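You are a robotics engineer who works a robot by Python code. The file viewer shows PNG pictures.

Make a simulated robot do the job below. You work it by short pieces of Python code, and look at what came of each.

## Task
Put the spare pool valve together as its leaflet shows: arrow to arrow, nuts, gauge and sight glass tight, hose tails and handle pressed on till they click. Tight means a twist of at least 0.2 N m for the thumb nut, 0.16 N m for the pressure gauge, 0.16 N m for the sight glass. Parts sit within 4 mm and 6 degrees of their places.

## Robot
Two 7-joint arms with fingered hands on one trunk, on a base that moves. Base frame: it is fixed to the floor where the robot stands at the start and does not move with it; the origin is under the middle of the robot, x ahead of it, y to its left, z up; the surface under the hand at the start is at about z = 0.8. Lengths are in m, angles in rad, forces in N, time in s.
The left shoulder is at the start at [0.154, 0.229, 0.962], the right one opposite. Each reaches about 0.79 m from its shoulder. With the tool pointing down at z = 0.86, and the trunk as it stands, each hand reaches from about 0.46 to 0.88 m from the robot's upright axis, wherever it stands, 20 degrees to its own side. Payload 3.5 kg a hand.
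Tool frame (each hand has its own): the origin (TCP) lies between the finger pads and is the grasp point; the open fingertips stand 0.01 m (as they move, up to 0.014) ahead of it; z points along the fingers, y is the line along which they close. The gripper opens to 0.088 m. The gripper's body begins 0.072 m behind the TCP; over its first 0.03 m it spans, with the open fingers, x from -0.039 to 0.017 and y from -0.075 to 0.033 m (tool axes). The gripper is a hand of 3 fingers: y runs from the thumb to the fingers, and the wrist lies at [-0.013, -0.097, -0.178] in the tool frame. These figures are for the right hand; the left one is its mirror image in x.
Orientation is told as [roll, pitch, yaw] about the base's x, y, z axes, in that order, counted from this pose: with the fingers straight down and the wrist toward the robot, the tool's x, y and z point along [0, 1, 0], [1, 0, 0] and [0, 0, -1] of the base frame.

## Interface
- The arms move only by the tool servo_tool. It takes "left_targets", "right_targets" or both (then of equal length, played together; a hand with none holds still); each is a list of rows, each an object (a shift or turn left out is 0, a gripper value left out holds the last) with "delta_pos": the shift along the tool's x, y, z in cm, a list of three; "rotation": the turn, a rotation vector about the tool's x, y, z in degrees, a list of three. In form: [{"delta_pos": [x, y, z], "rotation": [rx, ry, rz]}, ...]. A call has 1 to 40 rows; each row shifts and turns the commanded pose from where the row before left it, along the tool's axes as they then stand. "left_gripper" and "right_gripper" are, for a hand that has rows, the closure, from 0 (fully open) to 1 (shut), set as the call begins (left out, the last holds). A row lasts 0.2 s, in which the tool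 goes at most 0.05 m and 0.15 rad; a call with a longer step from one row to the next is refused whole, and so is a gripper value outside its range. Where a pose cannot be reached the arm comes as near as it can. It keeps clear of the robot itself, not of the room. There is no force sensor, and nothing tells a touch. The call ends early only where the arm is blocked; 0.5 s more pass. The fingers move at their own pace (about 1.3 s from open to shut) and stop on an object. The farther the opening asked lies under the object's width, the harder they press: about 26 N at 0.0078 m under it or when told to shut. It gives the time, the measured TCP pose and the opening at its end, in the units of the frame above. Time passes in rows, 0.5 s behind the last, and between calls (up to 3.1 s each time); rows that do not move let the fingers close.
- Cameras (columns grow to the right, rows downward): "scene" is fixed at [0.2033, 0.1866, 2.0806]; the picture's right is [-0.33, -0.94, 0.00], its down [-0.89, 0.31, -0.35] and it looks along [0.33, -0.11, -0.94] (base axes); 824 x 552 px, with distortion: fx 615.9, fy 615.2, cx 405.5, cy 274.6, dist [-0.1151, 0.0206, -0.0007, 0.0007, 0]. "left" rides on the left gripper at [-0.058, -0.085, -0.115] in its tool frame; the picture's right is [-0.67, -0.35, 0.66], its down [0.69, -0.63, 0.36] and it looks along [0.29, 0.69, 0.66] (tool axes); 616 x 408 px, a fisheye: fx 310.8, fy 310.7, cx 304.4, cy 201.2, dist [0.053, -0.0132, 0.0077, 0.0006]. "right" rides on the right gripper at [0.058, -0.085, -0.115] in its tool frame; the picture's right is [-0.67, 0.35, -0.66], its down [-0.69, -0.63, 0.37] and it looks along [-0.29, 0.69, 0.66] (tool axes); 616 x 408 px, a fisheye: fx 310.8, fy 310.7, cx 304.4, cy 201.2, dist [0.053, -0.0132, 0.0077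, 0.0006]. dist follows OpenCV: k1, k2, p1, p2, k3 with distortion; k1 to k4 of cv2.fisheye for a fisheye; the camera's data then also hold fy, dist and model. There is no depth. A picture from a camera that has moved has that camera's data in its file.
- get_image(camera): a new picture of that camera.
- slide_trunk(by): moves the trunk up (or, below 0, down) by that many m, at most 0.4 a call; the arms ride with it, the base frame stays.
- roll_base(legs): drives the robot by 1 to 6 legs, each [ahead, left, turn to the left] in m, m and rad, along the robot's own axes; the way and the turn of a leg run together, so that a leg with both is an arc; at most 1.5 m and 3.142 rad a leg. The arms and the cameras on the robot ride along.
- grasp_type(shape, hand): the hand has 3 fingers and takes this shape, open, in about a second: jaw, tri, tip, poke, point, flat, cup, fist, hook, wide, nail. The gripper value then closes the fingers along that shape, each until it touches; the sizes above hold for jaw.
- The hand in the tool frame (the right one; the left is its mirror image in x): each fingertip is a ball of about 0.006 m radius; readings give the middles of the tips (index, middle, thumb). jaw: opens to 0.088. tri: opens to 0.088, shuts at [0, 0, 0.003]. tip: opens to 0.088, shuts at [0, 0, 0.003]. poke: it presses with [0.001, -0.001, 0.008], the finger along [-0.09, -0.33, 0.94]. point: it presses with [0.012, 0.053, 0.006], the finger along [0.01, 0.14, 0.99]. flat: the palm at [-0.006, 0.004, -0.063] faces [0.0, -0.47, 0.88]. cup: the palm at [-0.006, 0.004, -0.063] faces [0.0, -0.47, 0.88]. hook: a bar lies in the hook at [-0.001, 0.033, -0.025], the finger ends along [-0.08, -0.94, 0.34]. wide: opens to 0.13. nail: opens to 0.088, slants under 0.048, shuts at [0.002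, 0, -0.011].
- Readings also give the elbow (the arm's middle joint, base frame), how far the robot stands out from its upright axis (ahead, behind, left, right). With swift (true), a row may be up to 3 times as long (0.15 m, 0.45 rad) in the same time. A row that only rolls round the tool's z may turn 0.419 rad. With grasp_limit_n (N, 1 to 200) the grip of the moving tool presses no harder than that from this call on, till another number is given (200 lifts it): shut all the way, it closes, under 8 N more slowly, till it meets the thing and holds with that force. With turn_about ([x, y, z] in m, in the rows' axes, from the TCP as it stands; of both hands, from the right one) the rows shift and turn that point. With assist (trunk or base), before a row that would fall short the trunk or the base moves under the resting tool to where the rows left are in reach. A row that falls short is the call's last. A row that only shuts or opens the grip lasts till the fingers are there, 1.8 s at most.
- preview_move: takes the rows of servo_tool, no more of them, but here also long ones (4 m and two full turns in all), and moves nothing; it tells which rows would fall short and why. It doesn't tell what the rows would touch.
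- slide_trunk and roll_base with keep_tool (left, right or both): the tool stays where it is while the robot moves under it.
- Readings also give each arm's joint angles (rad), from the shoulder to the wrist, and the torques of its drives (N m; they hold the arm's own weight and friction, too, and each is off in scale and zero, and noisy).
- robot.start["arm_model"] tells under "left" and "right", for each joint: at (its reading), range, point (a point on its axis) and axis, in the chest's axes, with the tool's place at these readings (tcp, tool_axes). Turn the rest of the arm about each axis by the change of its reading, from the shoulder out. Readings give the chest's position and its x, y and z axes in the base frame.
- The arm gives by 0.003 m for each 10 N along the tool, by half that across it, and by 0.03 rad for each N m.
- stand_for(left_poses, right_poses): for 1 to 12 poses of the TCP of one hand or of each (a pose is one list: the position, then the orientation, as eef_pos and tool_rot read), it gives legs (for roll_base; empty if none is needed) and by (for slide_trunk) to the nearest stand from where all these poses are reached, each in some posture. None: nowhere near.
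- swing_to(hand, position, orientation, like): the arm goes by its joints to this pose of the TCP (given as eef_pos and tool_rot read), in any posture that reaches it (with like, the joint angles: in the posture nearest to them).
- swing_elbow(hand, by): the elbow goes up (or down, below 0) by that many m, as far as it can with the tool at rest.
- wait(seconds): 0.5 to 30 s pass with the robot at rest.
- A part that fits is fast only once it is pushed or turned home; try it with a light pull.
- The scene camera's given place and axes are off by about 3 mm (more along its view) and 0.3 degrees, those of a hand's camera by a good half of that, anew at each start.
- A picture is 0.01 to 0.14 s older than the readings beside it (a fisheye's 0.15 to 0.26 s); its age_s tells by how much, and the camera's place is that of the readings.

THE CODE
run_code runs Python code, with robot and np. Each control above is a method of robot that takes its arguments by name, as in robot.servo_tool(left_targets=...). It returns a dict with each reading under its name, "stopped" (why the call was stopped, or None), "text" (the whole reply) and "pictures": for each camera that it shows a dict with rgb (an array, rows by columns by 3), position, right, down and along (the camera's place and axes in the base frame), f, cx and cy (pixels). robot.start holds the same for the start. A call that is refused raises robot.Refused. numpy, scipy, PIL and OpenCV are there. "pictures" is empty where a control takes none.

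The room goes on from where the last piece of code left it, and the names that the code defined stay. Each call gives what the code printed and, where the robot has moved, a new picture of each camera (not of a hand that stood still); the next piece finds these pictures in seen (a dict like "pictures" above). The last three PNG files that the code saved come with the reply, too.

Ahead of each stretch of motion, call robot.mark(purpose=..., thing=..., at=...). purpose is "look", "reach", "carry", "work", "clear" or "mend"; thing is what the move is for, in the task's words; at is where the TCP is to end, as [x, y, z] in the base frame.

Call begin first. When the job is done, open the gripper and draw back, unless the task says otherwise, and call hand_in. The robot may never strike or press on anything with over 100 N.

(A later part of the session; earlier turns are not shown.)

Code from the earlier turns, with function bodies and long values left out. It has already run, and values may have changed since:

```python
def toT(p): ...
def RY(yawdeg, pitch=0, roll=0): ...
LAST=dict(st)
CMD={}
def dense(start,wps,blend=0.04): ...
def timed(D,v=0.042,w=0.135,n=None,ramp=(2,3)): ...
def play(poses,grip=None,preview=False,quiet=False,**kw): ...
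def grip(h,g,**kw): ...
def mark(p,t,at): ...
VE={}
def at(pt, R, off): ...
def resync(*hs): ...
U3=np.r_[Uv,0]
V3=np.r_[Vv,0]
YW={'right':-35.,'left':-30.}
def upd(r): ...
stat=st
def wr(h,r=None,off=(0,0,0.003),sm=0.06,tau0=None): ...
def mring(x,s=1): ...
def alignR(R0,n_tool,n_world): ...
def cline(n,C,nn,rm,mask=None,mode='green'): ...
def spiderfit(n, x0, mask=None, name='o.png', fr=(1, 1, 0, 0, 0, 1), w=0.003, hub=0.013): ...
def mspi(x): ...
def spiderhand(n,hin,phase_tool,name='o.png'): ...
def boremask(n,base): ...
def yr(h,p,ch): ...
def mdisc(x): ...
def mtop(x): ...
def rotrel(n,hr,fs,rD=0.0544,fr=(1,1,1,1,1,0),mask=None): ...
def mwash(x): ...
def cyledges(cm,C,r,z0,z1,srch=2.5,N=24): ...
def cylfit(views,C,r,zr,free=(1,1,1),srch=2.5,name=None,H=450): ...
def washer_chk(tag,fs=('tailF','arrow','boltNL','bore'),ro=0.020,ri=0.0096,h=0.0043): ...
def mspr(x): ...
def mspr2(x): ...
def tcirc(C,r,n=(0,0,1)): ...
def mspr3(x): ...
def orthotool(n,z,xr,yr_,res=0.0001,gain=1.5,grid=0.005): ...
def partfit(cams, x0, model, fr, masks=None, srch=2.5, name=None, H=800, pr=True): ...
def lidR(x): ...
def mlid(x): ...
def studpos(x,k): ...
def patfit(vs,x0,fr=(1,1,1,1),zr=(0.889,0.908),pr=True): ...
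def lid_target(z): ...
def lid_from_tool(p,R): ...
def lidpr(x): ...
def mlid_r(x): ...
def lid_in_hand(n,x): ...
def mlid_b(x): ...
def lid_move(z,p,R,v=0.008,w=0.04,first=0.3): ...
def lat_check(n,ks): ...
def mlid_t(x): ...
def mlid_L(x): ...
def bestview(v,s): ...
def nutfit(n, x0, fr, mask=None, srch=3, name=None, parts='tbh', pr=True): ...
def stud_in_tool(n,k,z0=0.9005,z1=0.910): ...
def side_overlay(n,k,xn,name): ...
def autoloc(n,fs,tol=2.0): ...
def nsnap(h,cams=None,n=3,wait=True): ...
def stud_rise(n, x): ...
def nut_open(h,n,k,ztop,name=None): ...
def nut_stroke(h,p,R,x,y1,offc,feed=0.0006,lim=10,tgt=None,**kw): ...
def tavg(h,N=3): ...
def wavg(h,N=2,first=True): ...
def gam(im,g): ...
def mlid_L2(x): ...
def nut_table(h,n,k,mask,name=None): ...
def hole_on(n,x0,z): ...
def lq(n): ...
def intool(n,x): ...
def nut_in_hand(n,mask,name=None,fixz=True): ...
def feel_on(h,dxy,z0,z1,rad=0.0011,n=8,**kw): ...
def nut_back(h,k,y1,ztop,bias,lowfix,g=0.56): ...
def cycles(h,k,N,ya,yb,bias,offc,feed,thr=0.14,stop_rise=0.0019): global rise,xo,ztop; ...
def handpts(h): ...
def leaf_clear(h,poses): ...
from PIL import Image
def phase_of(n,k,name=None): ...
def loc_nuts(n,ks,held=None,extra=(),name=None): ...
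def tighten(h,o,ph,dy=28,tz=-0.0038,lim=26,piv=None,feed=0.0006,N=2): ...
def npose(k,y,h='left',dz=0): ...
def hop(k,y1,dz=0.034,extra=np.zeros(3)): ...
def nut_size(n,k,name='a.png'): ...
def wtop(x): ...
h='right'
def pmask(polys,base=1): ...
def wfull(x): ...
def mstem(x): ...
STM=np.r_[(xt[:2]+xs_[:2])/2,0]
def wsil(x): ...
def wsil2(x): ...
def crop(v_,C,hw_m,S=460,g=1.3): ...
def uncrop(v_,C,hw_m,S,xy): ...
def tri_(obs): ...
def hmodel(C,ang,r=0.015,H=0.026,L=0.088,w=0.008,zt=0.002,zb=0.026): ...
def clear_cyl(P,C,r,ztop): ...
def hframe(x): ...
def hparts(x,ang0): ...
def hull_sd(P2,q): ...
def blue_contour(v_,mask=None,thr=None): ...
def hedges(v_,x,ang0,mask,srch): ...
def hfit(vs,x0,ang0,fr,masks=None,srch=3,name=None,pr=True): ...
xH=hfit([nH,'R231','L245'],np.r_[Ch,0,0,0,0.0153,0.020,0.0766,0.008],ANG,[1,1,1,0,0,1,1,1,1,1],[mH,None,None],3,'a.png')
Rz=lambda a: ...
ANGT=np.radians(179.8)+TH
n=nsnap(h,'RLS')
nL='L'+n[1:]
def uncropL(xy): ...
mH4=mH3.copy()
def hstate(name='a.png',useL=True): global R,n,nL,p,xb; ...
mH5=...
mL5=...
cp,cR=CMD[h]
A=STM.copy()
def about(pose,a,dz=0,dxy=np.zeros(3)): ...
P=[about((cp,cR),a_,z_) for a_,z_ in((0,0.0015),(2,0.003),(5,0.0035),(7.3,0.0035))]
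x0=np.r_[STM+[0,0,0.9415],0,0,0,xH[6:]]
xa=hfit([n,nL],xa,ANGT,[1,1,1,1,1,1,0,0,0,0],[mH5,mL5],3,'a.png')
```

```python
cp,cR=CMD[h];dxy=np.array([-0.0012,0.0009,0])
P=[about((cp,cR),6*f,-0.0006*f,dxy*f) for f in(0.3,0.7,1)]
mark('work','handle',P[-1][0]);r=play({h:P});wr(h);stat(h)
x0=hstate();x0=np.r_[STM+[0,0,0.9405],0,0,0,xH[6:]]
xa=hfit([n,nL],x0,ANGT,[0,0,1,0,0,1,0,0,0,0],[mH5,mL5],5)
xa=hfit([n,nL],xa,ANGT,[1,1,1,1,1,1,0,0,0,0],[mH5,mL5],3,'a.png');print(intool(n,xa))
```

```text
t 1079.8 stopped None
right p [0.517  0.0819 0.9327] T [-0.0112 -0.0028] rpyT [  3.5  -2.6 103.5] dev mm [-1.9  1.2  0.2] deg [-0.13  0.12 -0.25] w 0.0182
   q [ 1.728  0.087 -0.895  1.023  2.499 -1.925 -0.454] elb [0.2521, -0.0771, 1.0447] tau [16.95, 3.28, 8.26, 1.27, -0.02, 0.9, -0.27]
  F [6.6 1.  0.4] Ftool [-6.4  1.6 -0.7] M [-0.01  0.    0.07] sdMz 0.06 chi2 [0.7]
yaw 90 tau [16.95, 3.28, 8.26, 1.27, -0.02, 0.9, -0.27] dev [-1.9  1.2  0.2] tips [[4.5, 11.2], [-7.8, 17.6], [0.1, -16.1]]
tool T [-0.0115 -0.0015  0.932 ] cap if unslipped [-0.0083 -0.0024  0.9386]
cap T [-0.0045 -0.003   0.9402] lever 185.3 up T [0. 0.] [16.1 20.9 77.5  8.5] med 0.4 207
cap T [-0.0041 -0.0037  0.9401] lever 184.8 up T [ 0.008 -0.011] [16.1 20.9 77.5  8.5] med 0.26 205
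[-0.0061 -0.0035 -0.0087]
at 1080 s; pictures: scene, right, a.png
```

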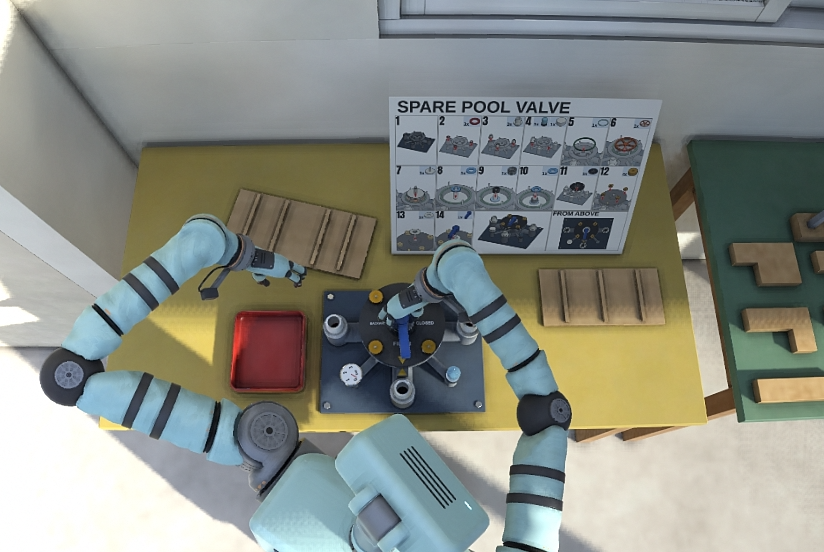

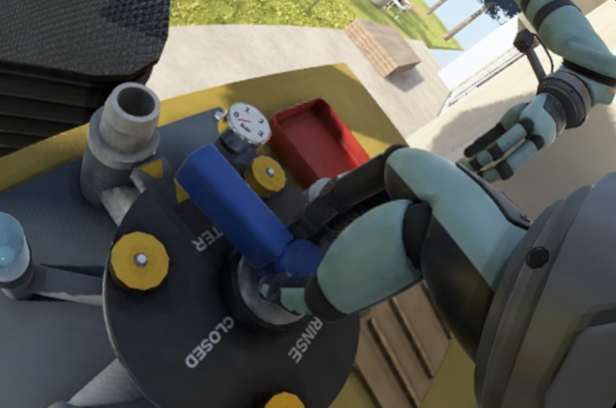

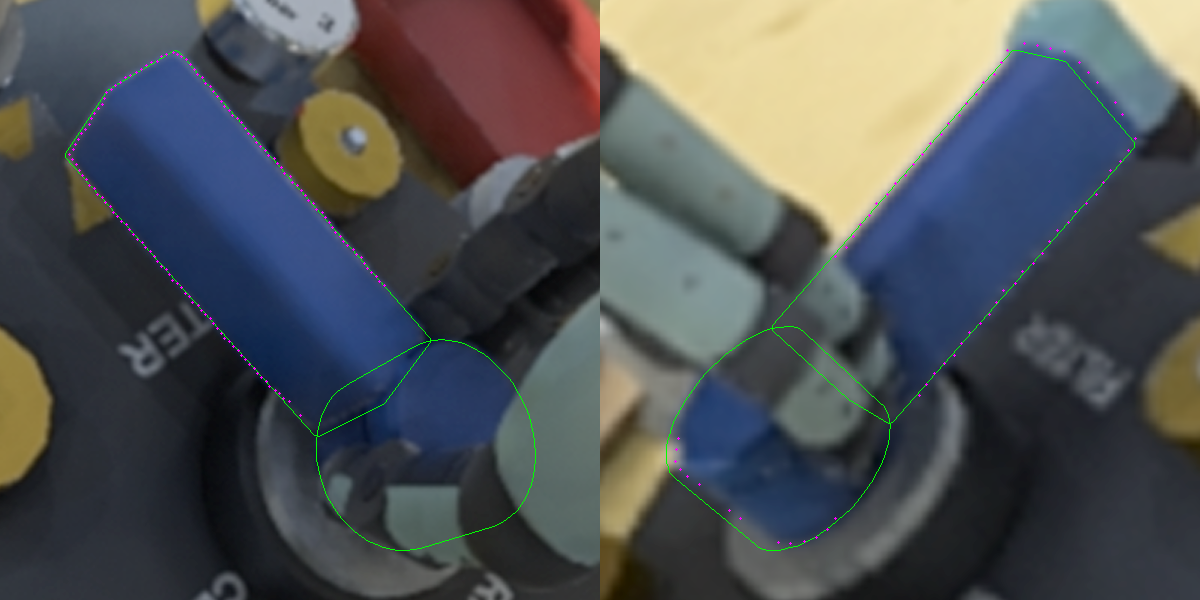

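```python
resync(h);cp,cR=CMD[h];pl_=np.r_[STM[:2],0.935]-0.048*U3-0.0015*V3;pl_=at(pl_,RY(89.8),[-0.002,-0.001,0])
P=[(cp,cR),(cp,cR)]+timed(dense((cp,cR),[(pl_,RY(89.8))],0.01),0.012,0.08,None,(1,2))
mark('reach','handle',pl_);r=play({h:P},{h:0.45});YW[h]=89.8;stat(h)
x0=hstate();x0=np.r_[STM+[0,0,0.9402],0,0,np.radians(4)/20,xH[6:]]
Image.fromarray(np.hstack([crop(n,STM+[0,0,0.93]-0.03*U3,0.07,700,1.3),crop(nL,STM+[0,0,0.93]-0.03*U3,0.07,700,1.5)])).save('b.png')
```

```text
t 1083.4 stopped None
right p [0.4754 0.0947 0.9356] T [-0.0547 -0.004 ] rpyT [-0.2  0.1 90.2] dev mm [-0.4 -0.5  0.6] deg [-0.18 -0.18  0.41] w 0.0496
   q [ 1.63   0.283 -0.927  1.529  2.232 -1.656 -0.134] elb [0.2135, -0.1269, 1.0309] tau [15.13, 3.24, 8.4, 0.69, 0.21, 0.22, -0.01]
yaw 90 tau [15.13, 3.24, 8.4, 0.69, 0.21, 0.22, -0.01] dev [-0.4 -0.5  0.6] tips [[5.6, 30.4], [-8.7, 31.5], [0.0, -31.2]]
tool T [-0.054  -0.0033  0.935 ] cap if unslipped [-0.0515 -0.0046  0.9419]
at 1084 s; pictures: scene, right, b.png
```

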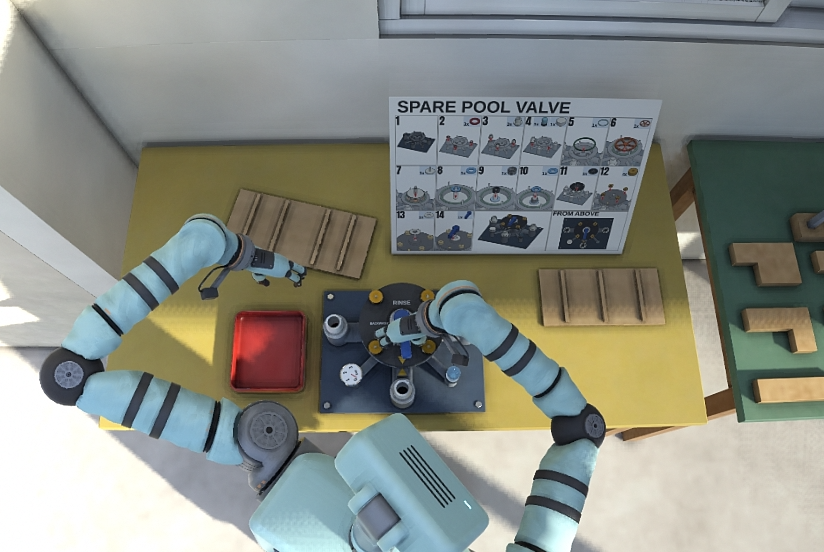

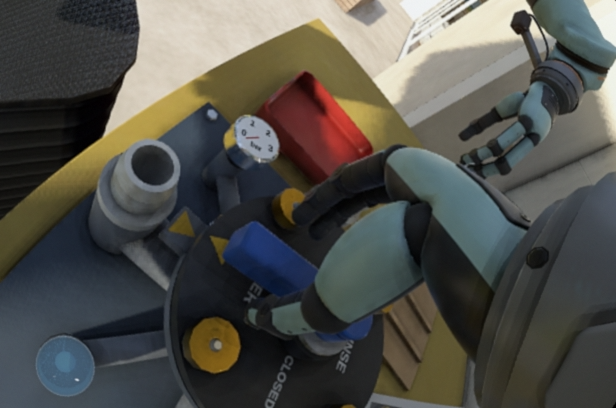

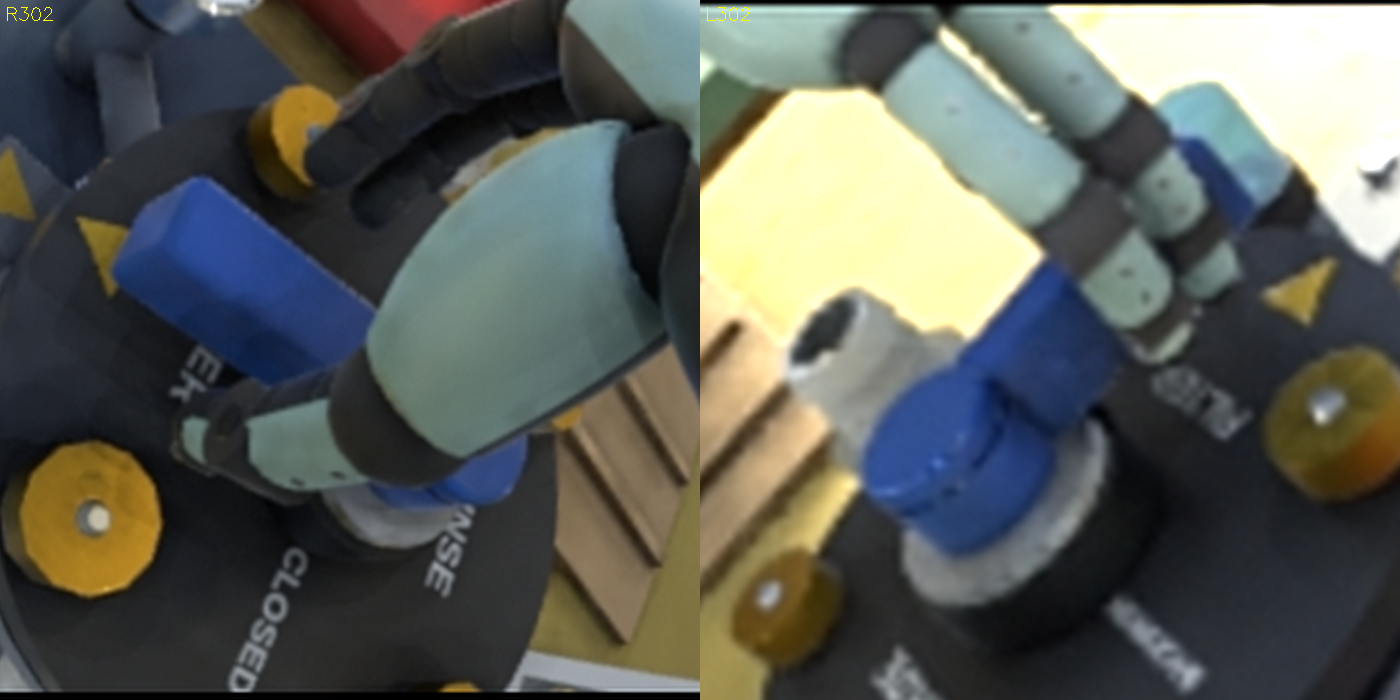

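```python
import io,contextlib
def quiet(f,*a,**k):
    with contextlib.redirect_stdout(io.StringIO()):return f(*a,**k)
p,R,X=loc_nuts(n,['NR'],None,extra=['boltNL','tailF'])
mH6=pmask([[(243,312),(250,298),(272,293),(298,288),(312,275),(320,250),(400,200),(430,280),(345,326),(320,338),(280,342),(240,330)]])
cL=lambda pts:[uncrop(nL,STM+[0,0,0.93]-0.03*U3,0.07,700,np.array(q)-[700,0]) for q in pts]
mL6=pmask([cL([(820,60),(950,0),(1060,0),(1180,130),(1250,280),(1200,370),(1140,380),(1030,265)])])
xa=hfit([n,nL],x0,ANGT,[0,0,1,0,0,1,0,0,0,0],[mH6,mL6],5)
xa=hfit([n,nL],xa,ANGT,[1,1,1,1,1,1,0,0,0,0],[mH6,mL6],3,'a.png');xfree=xa.copy()
```

```text
R302 corr [ 0.5 -1.3  1.8] [-0.08 -0.02  0.  ] {'nNR': 0.1, 'boltNL': 0.3, 'tailF': 0.2}
  tool [0.4764 0.0951 0.9348] [-0.0539 -0.0033]
R302 corr [ 0.5 -1.3  1.8] [-0.09 -0.02 -0.  ] {'nNR': 0.0, 'boltNL': 0.3, 'tailF': 0.2}
  tool [0.4764 0.0951 0.9348] [-0.0539 -0.0033]
nut top T [-0.0569 -0.0545  0.9127] tool [ 0.0031 -0.051   0.0226] n tool [-0.001 -0.009 -1.   ] [13.1  3.1  9.4] phase 25.5 (from tool y 14.1) contrast 116 med 0.22 180
cap T [-0.0045 -0.003   0.9392] lever 186.4 up T [0. 0.] [16.1 20.9 77.5  8.5] med 0.35 183
cap T [-0.0045 -0.0029  0.9391] lever 186.1 up T [-0.003  0.015] [16.1 20.9 77.5  8.5] med 0.32 180
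at 1084 s; pictures: a.png
```

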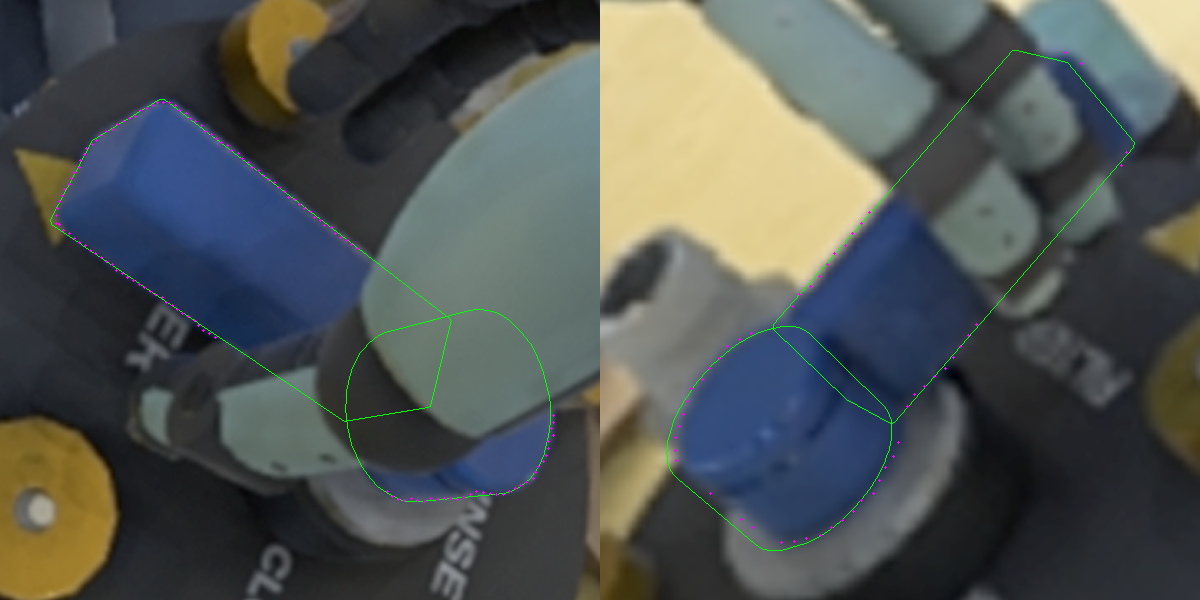

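```python
mark('work','handle',CMD[h][0]);r=grip(h,1.0,grasp_limit_n=4);wr(h)
def lever_now(m,mL_,a0=182,ex=('boltNL','tailF'),name='a.png'):
    global n,nL,p,R,xa
    n=nsnap('right','RL');nL='L'+n[1:];VE[nL]=VE['L297']
    p,R,X=quiet(loc_nuts,n,['NR'],None,extra=list(ex));print('tool T',toT(p).round(4))
    x0=np.r_[STM+[0,0,0.9391],0,0,np.radians(a0-179.8)/20,xH[6:]]
    xa=hfit([n,nL],x0,ANGT,[0,0,1,0,0,1,0,0,0,0],[m,mL_],6,name);return xa
mH7=pmask([[(250,290),(255,268),(280,262),(285,240),(300,215),(400,200),(430,280),(345,326),(320,338),(280,342),(240,330)]])
mL7=pmask([cL([(780,60),(950,0),(1060,0),(1180,130),(1250,280),(1200,370),(1100,380),(980,265)])])
xa=lever_now(mH7,mL7)
```

```text
t 1086.0 stopped None
right p [0.4756 0.0948 0.9356] T [-0.0545 -0.0039] rpyT [-0.1  0.  90.2] dev mm [-0.2 -0.4  0.6] deg [-0.04 -0.11  0.41] w 0.0149
   q [ 1.63   0.281 -0.927  1.525  2.236 -1.658 -0.136] elb [0.2135, -0.1269, 1.0309] tau [14.87, 3.36, 8.36, 0.68, -0.05, 0.06, -0.06]
tips [[0.0046, 0.01, 0.0045], [-0.0082, 0.0123, 0.0023], [-0.0002, -0.0192, 0.002]]
  F [ 0.1 -0.9 -1. ] Ftool [-0.4 -0.8  1. ] M [-0.01  0.01  0.01] sdMz 0.05 chi2 [0.9]
tool T [-0.0538 -0.0033  0.9347]
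cap T [-0.0045 -0.003   0.939 ] lever 185.5 up T [0. 0.] [16.1 20.9 77.5  8.5] med 0.49 145
at 1086 s; pictures: scene, right, a.png
```

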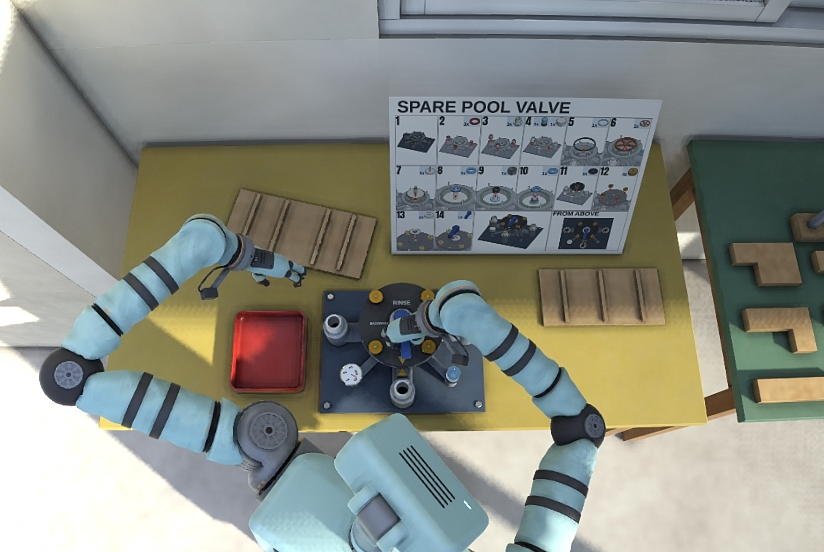

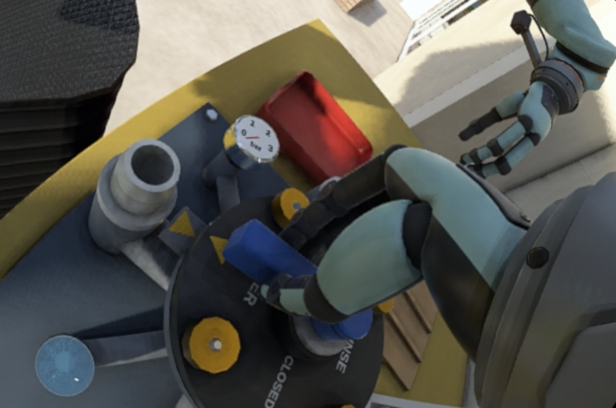

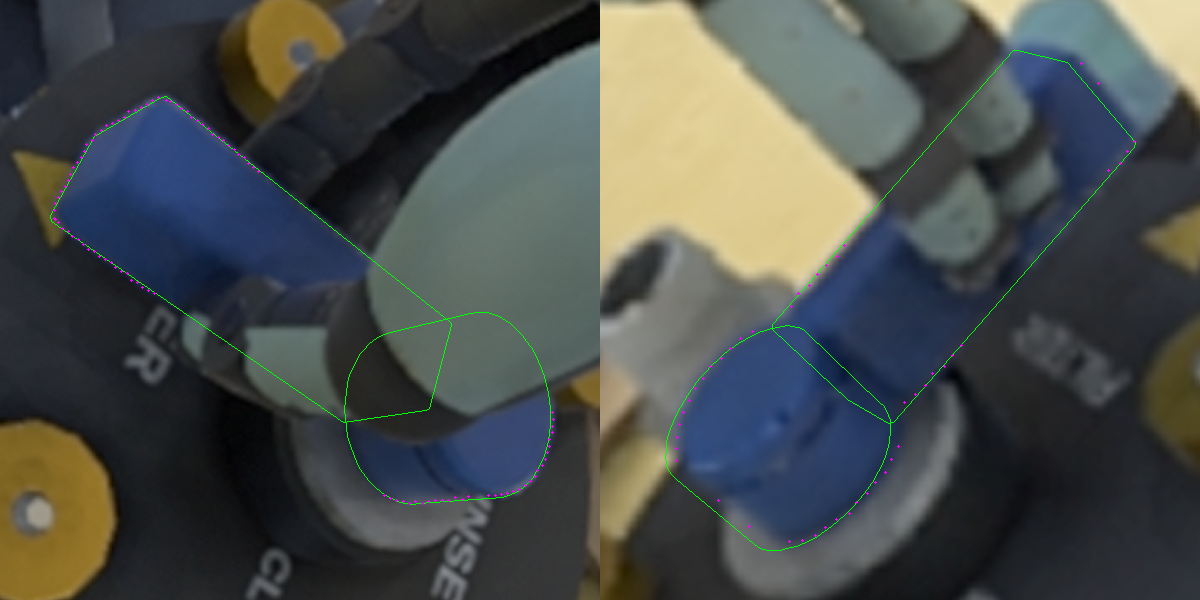

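```python
resync(h);cp,cR=CMD[h];P=[about((cp,cR),-5.7*f) for f in(0.3,0.7,1)]
mark('work','handle',P[-1][0]);r=play({h:P});wr(h);stat(h)
xa=lever_now(mH7,mL7,180)
```

```text
t 1087.4 stopped None
right p [0.4775 0.0985 0.935 ] T [-0.0539  0.0002] rpyT [-0.1 -0.1 84.5] dev mm [ 0.  -0.2 -0.4] deg [ 0.27 -0.18 -0.02] w 0.0133
   q [ 1.628  0.295 -0.937  1.574  2.157 -1.592 -0.038] elb [0.2078, -0.1289, 1.0327] tau [15.56, 2.39, 9.84, 0.59, 0.08, 0.48, -0.1]
  F [1.6 0.2 1.6] Ftool [-1.4  0.9 -1.6] M [-0.01  0.02  0.07] sdMz 0.06 chi2 [4.5]
yaw 90 tau [15.56, 2.39, 9.84, 0.59, 0.08, 0.48, -0.1] dev [ 0.  -0.2 -0.4] tips [[6.5, 7.3], [-8.6, 10.4], [-0.7, -18.2]]
tool T [-0.0534  0.0014  0.9351]
cap T [-0.0045 -0.003   0.9389] lever 181.4 up T [0. 0.] [16.1 20.9 77.5  8.5] med 0.47 149
at 1088 s; pictures: scene, right, a.png
```

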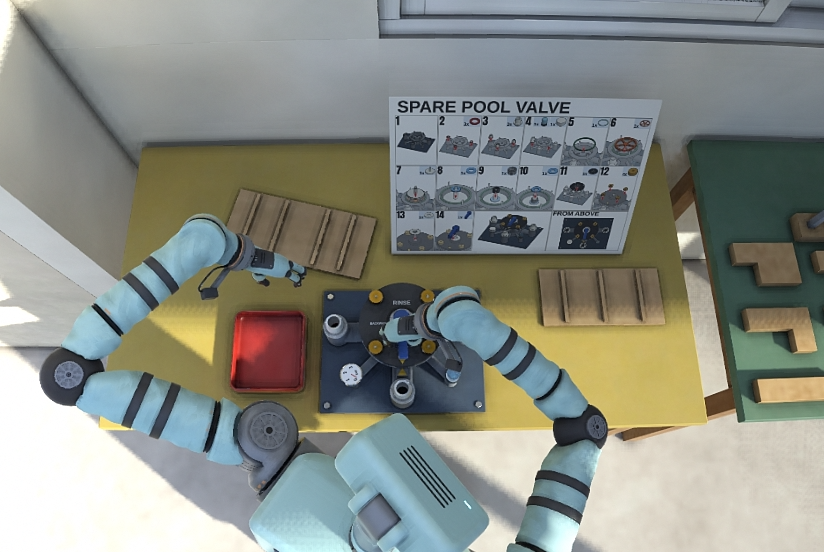

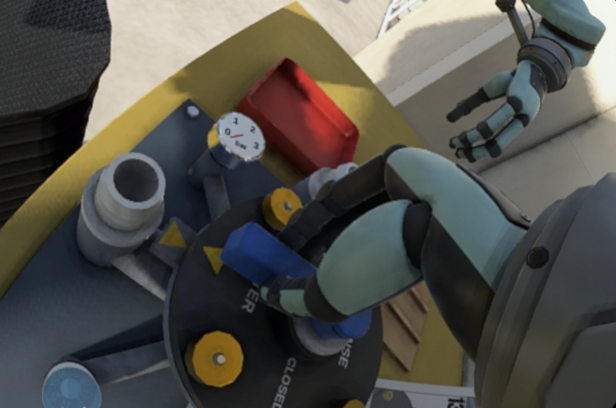

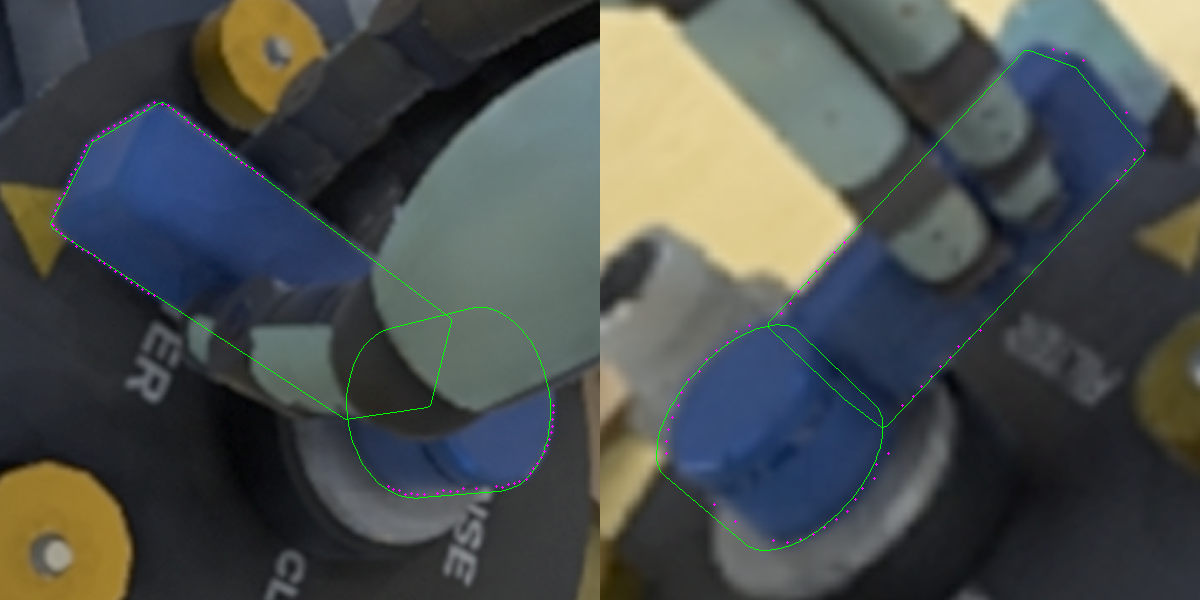

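```python
resync(h);cp,cR=CMD[h];Rp=RY(85);oP=np.array([0.001,-0.001,0.008]);pp=at(STM+[0,0,0.939+0.016],Rp,oP)
P=[(cp,cR),(cp,cR)]+timed(dense((cp,cR),[(cp+[0,0,0.026],cR),(pp,Rp)],0.012),0.022,0.1,None,(1,2))
mark('reach','handle',pp);r=play({h:P},{h:0.6});YW[h]=85
r=upd(robot.grasp_type(shape='poke',hand='right'));print(r['text'][:1500])
n=nsnap('right','RL');nL='L'+n[1:]
Image.fromarray(np.hstack([crop(n,STM+[0,0,0.94]-0.02*U3,0.07,700,1.3),crop(nL,STM+[0,0,0.94]-0.02*U3,0.07,700,1.5)])).save('b.png')
```

```text
t 1090.8 stopped None
right p [0.5242 0.0818 0.9639] T [-0.0043 -0.0006] rpyT [-0.1 -0.2 84.6] dev mm [-0.4  1.6  0.9] deg [ 0.13 -0.12 -0.41] w 0.0337
   q [ 1.74   0.206 -0.899  1.278  2.253 -1.67  -0.159] elb [0.2317, -0.1049, 1.06] tau [15.69, 3.75, 8.52, 1.23, 0.11, 0.36, -0.01]
t: 1092.4
left_eef_pos: [0.6515, 0.2762, 0.986]
left_tool_rot: [0.001, -0.004, -1.876]
left_grip_width: 0.0442
left_shape: jaw
left_fingertips: [[-0.0054, 0.0279, 0.0032], [0.0088, 0.0278, 0.0037], [-0.0008, -0.0285, 0.0012]]
left_joint angles: [1.473, 2.34, -1.299, 2.133, 2.847, -1.199, -0.691]
left_joint torques: [2.15, 4.23, 4.47, -3.14, 0.23, 0.4, 0.22]
left_elbow: [0.5243, 0.5991, 1.1978]
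right_eef_pos: [0.5223, 0.0792, 0.9632]
right_tool_rot: [0.0, 0.0, 1.154]
right_grip_width: 0.0001
right_shape: poke
right_fingertips: [[0.0013, 0.0056, 0.004], [-0.0084, -0.0029, -0.0351], [0.0091, 0.0026, -0.0322]]
right_joint angles: [1.74, 0.206, -0.899, 1.274, 2.258, -1.677, -0.164]
right_joint torques: [15.93, 3.75, 8.37, 0.87, 0.1, 0.26, -0.06]
right_elbow: [0.2317, -0.1049, 1.06]
trunk travel left (down, up): [-0.153, 0.302]
robot x, y, heading: [0.122, 0.3076, -0.9]
stands out: [0.543, 0.262, 0.569, 0.304]
chest position: [0.1474, 0.2764, 1.0679]
chest axes: [[0.5981, -0.7643, -0.2409], [0.7872, 0.6167, -0.002], [0.1501, -0.1885, 0.9705]]
at 1093 s; pictures: scene, right, b.png
```

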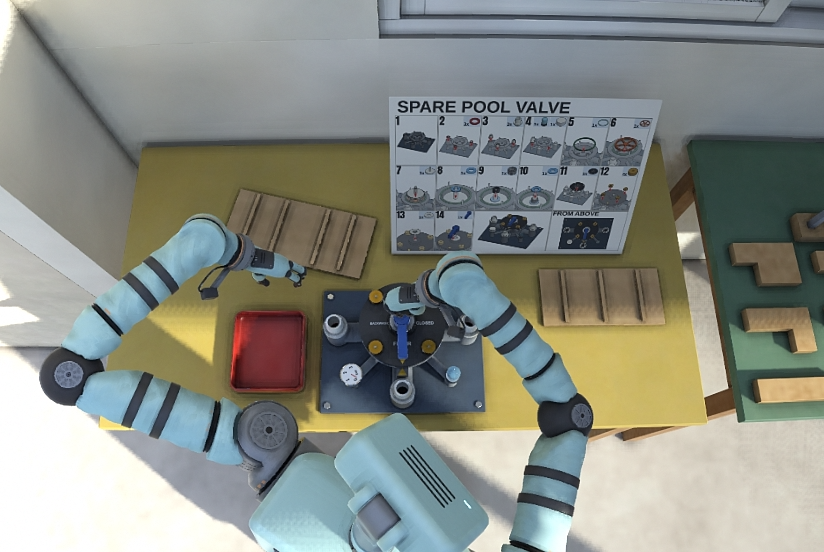

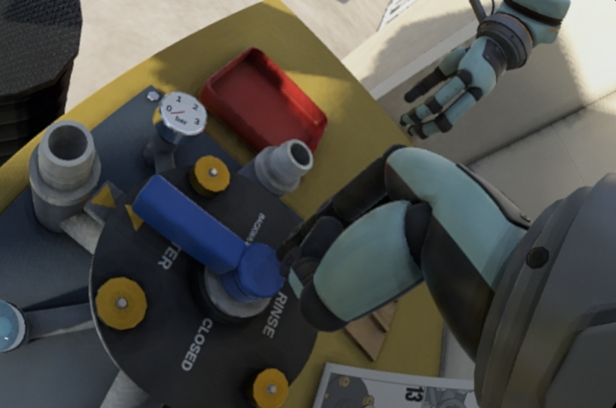

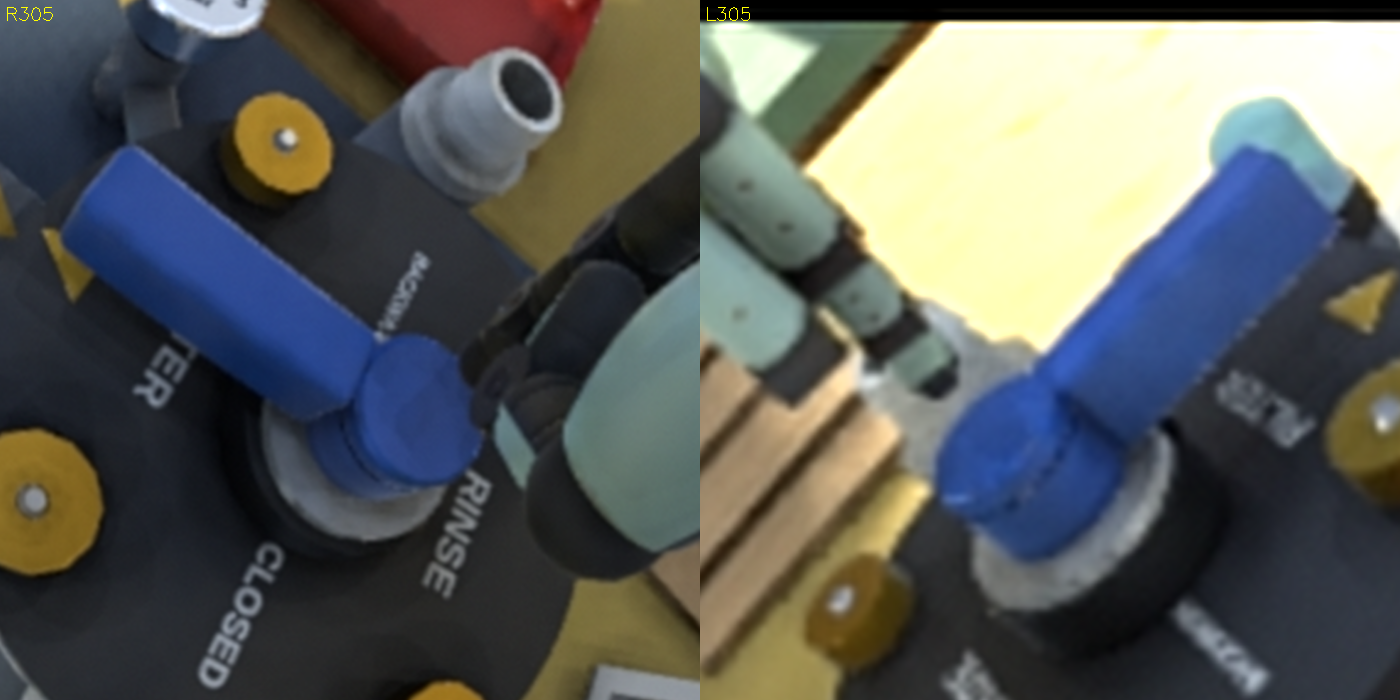

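```python
print(LAST['right_fingertips'])
VE[nL]=VE['L297'];p,R,X=loc_nuts(n,['NR','NL','FR'],None,extra=['tailL','boltNL'])
mH8=pmask([[(276,250),(290,225),(400,200),(430,280),(345,326),(300,320),(281,282)]])
x0=np.r_[STM+[0,0,0.9391],0,0,0,xH[6:]]
xa=hfit([n,nL],x0,ANGT,[0,0,1,0,0,1,0,0,0,0],[mH8,None],5)
xpre=hfit([n,nL],xa,ANGT,[1,1,1,1,1,1,0,0,0,0],[mH8,None],3,'a.png');npre=n;print('cap in tool',intool(n,xpre),toT(p))
```

```text
[[0.0017, 0.0017, 0.0022], [-0.0077, -0.0033, -0.0383], [0.0056, -0.0023, -0.0349]]
R305 corr [ 0.3 -1.1  1.1] [-0.07  0.04 -0.09] {'nNR': 0.2, 'nNL': 0.6, 'nFR': 0.2, 'tailL': 0.1, 'boltNL': 0.5}
  tool [0.5238 0.0805 0.9639] [-0.0043 -0.002 ]
R305 corr [ 0.3 -1.1  1.1] [-0.07  0.04 -0.1 ] {'nNR': 0.1, 'nNL': 0.6, 'nFR': 0.1, 'tailL': 0.1, 'boltNL': 0.5}
  tool [0.5238 0.0805 0.9639] [-0.0043 -0.002 ]
nut top T [-0.0569 -0.0544  0.9127] tool [ 0.0477 -0.0569  0.0512] n tool [-0.002 -0.002 -1.   ] [13.1  3.1  9.4] phase 25.0 (from tool y -11.1) contrast 98 med 0.27 179
nut top T [-0.0563  0.0489  0.9127] tool [0.0565 0.046  0.051 ] n tool [-0.002 -0.002 -1.   ] [13.1  3.1  9.4] phase 8.0 (from tool y 1.9) contrast 83 med 0.21 180
nut top T [ 0.0468 -0.0549  0.9127] tool [-0.0556 -0.0479  0.0514] n tool [-0.002 -0.002 -1.   ] [13.1  3.1  9.4] phase 5.0 (from tool y -1.1) contrast 65 med 0.21 139
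cap T [-0.0045 -0.003   0.9395] lever 180.8 up T [0. 0.] [16.1 20.9 77.5  8.5] med 0.45 272
cap T [-0.0052 -0.0022  0.9393] lever 181.4 up T [-0.001  0.022] [16.1 20.9 77.5  8.5] med 0.29 291
cap in tool [ 0.0009 -0.0002  0.0245] [-0.0043 -0.002   0.9639]
at 1093 s; pictures: a.png
```

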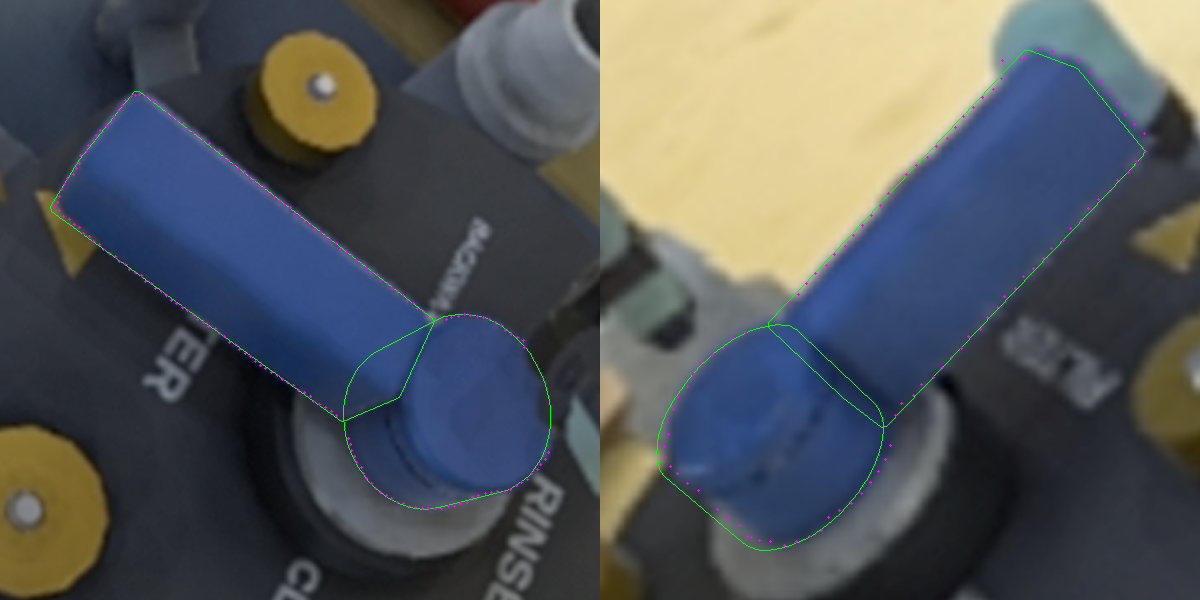

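```python
resync(h);cp,cR=CMD[h];d=cR@np.array([-0.0006,-0.0012,0]);d[2]=0
P=[(cp+d-[0,0,z_],cR) for z_ in(0.004,0.010,0.015,0.018,0.0205,0.0225)]
mark('work','handle',P[-1][0]);r=play({h:P});w_=wr(h,off=(0.001,0,0.008));print(LAST['right_fingertips'])
n=nsnap('right','RL');nL='L'+n[1:];VE[nL]=VE['L297'];wr(h,off=(0.001,0,0.008));print(LAST['right_fingertips'])
p,R,X=quiet(loc_nuts,n,['NR','NL'],None,extra=['tailL','boltNL']);print(toT(p))
Image.fromarray(np.hstack([crop(n,STM+[0,0,0.94]-0.02*U3,0.07,700,1.3),crop(nL,STM+[0,0,0.94]-0.02*U3,0.07,700,1.5)])).save('b.png')
mH9=pmask([[(270,240),(290,215),(400,200),(430,280),(345,326),(300,320),(281,282)]])
mL9=pmask([[uncrop(nL,STM+[0,0,0.94]-0.02*U3,0.07,700,np.array(q)-[700,0]) for q in[(700,100),(830,190),(1040,400),(1010,460),(940,480),(700,400)]]])
xa=hfit([n,nL],x0,ANGT,[0,0,1,0,0,1,0,0,0,0],[mH9,mL9],5,'a.png')
```

```text
t 1094.4 stopped None
right p [0.5246 0.0802 0.9475] T [-0.0034 -0.002 ] rpyT [-0.1 -0.3 84.9] dev mm [1.7 2.4 6.4] deg [ 0.33 -0.21  0.09] w 0.0001
   q [ 1.702  0.197 -0.908  1.278  2.225 -1.655 -0.19 ] elb [0.2326, -0.1058, 1.0448] tau [9.84, 3.53, 1.17, 0.04, -0.87, -1.56, -0.21]
  F [ -2.6  -1.1 -17.5] Ftool [ 2.  -2.1 17.4] M [0.01 0.   0.1 ] sdMz 0.06 chi2 [10.1]
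[[0.0018, -0.0005, 0.0025], [-0.0077, -0.0033, -0.0383], [0.0051, -0.0029, -0.0351]]
  F [ -1.5  -0.7 -17.5] Ftool [ 1.1 -1.3 17.5] M [-0.01  0.01  0.07] sdMz 0.06 chi2 [14.6]
[[0.0018, -0.0005, 0.0025], [-0.0077, -0.0033, -0.0383], [0.0051, -0.0029, -0.0351]]
[-0.0036 -0.0014  0.9471]
cap T [-0.0045 -0.003   0.9398] lever 181.1 up T [0. 0.] [16.1 20.9 77.5  8.5] med 0.37 260
at 1095 s; pictures: scene, right, b.png, a.png
```

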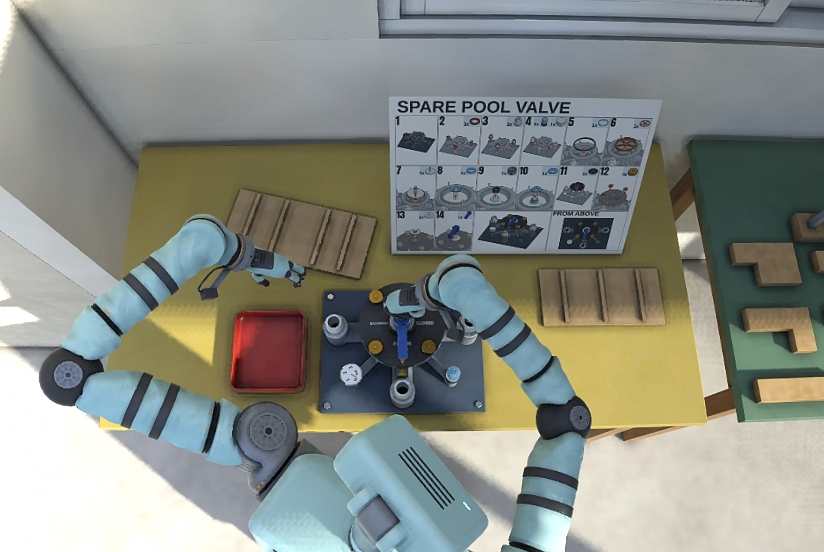

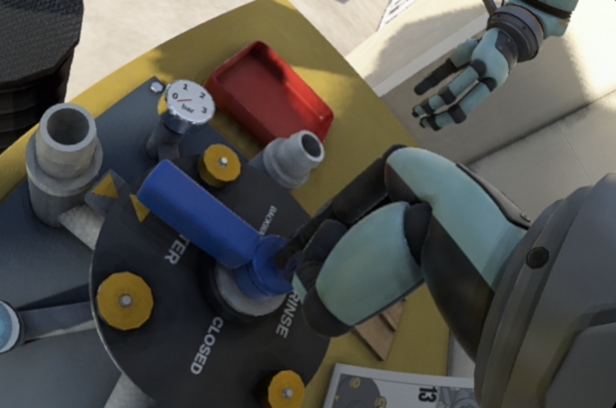

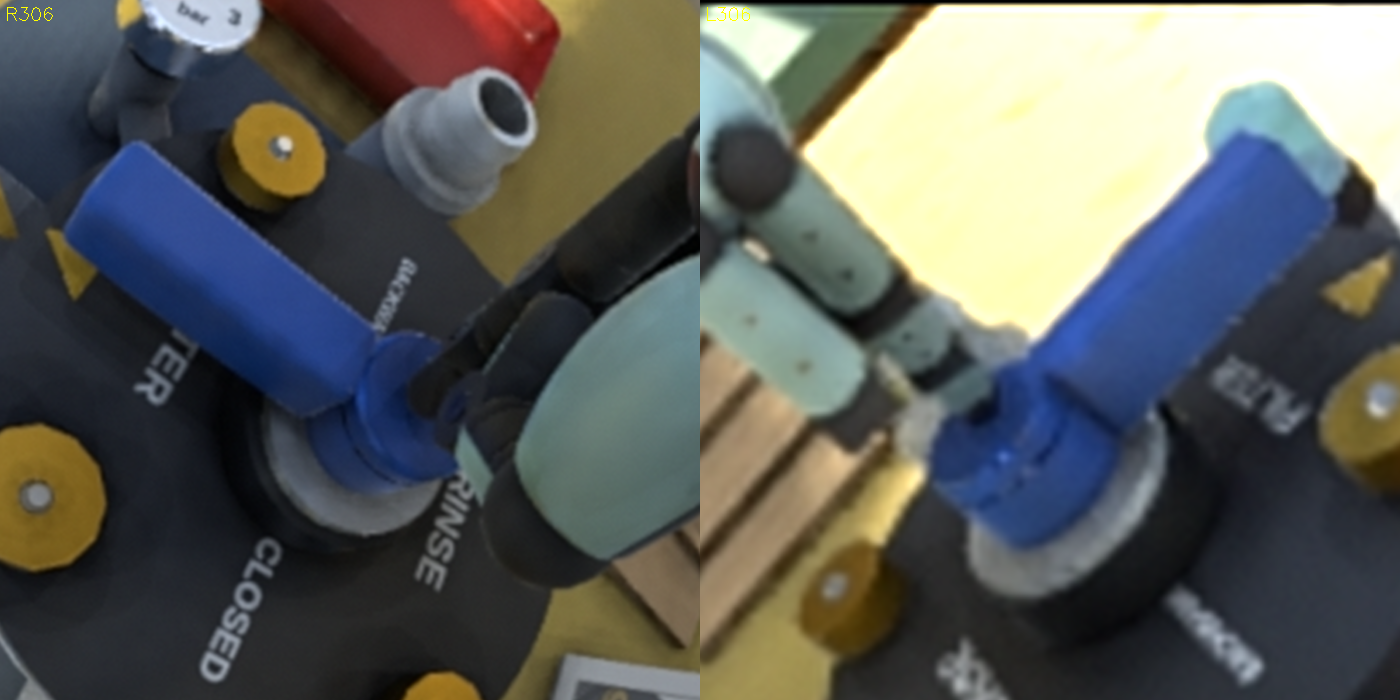

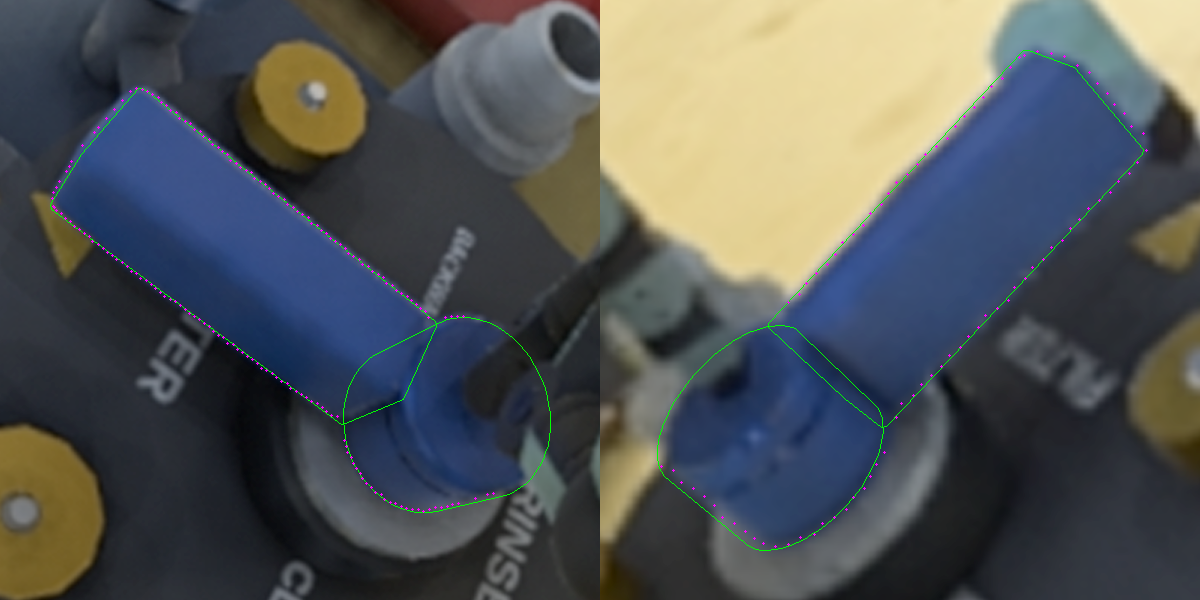

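```python
cp,cR=CMD[h];P=[(cp-[0,0,z_],cR) for z_ in(0.002,0.004,0.0056)]
mark('work','handle',P[-1][0]);r=play({h:P});w_=wr(h,off=(0.001,0,0.008));print(LAST['right_fingertips'])
n=nsnap('right','RL');nL='L'+n[1:];VE[nL]=VE['L297'];wr(h,off=(0.001,0,0.008));print(LAST['right_fingertips'])
p,R,X=quiet(loc_nuts,n,['NR','NL'],None,extra=['tailL','boltNL']);print(toT(p))
xa=hfit([n,nL],x0,ANGT,[0,0,1,0,0,1,0,0,0,0],[mH9,mL9],5,'a.png')
```

```text
t 1096.0 stopped None
right p [0.524  0.0796 0.9463] T [-0.0038 -0.0028] rpyT [-0.1 -0.3 84.9] dev mm [ 1.1  1.8 10.8] deg [ 0.31 -0.26  0.09] w 0.0001
   q [ 1.7    0.195 -0.908  1.272  2.224 -1.653 -0.195] elb [0.2335, -0.105, 1.0445] tau [6.33, 3.24, -3.58, 0.01, -1.42, -2.26, -0.22]
  F [ -3.2   0.1 -28.4] Ftool [ 3.1 -1.3 28.4] M [ 0.01 -0.01  0.03] sdMz 0.06 chi2 [41.9]
[[0.0018, -0.0019, 0.0018], [-0.0077, -0.0033, -0.0383], [0.0051, -0.0029, -0.0351]]
  F [ -2.4   1.  -29.2] Ftool [ 2.8 -0.2 29.2] M [ 0.   -0.01  0.08] sdMz 0.06 chi2 [37.2]
[[0.0021, -0.0007, 0.002], [-0.0077, -0.0033, -0.0383], [0.0051, -0.0029, -0.0351]]
[-0.0037 -0.0008  0.9468]
cap T [-0.0045 -0.003   0.9398] lever 181.1 up T [0. 0.] [16.1 20.9 77.5  8.5] med 0.34 259
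at 1097 s; pictures: scene, a.png
```

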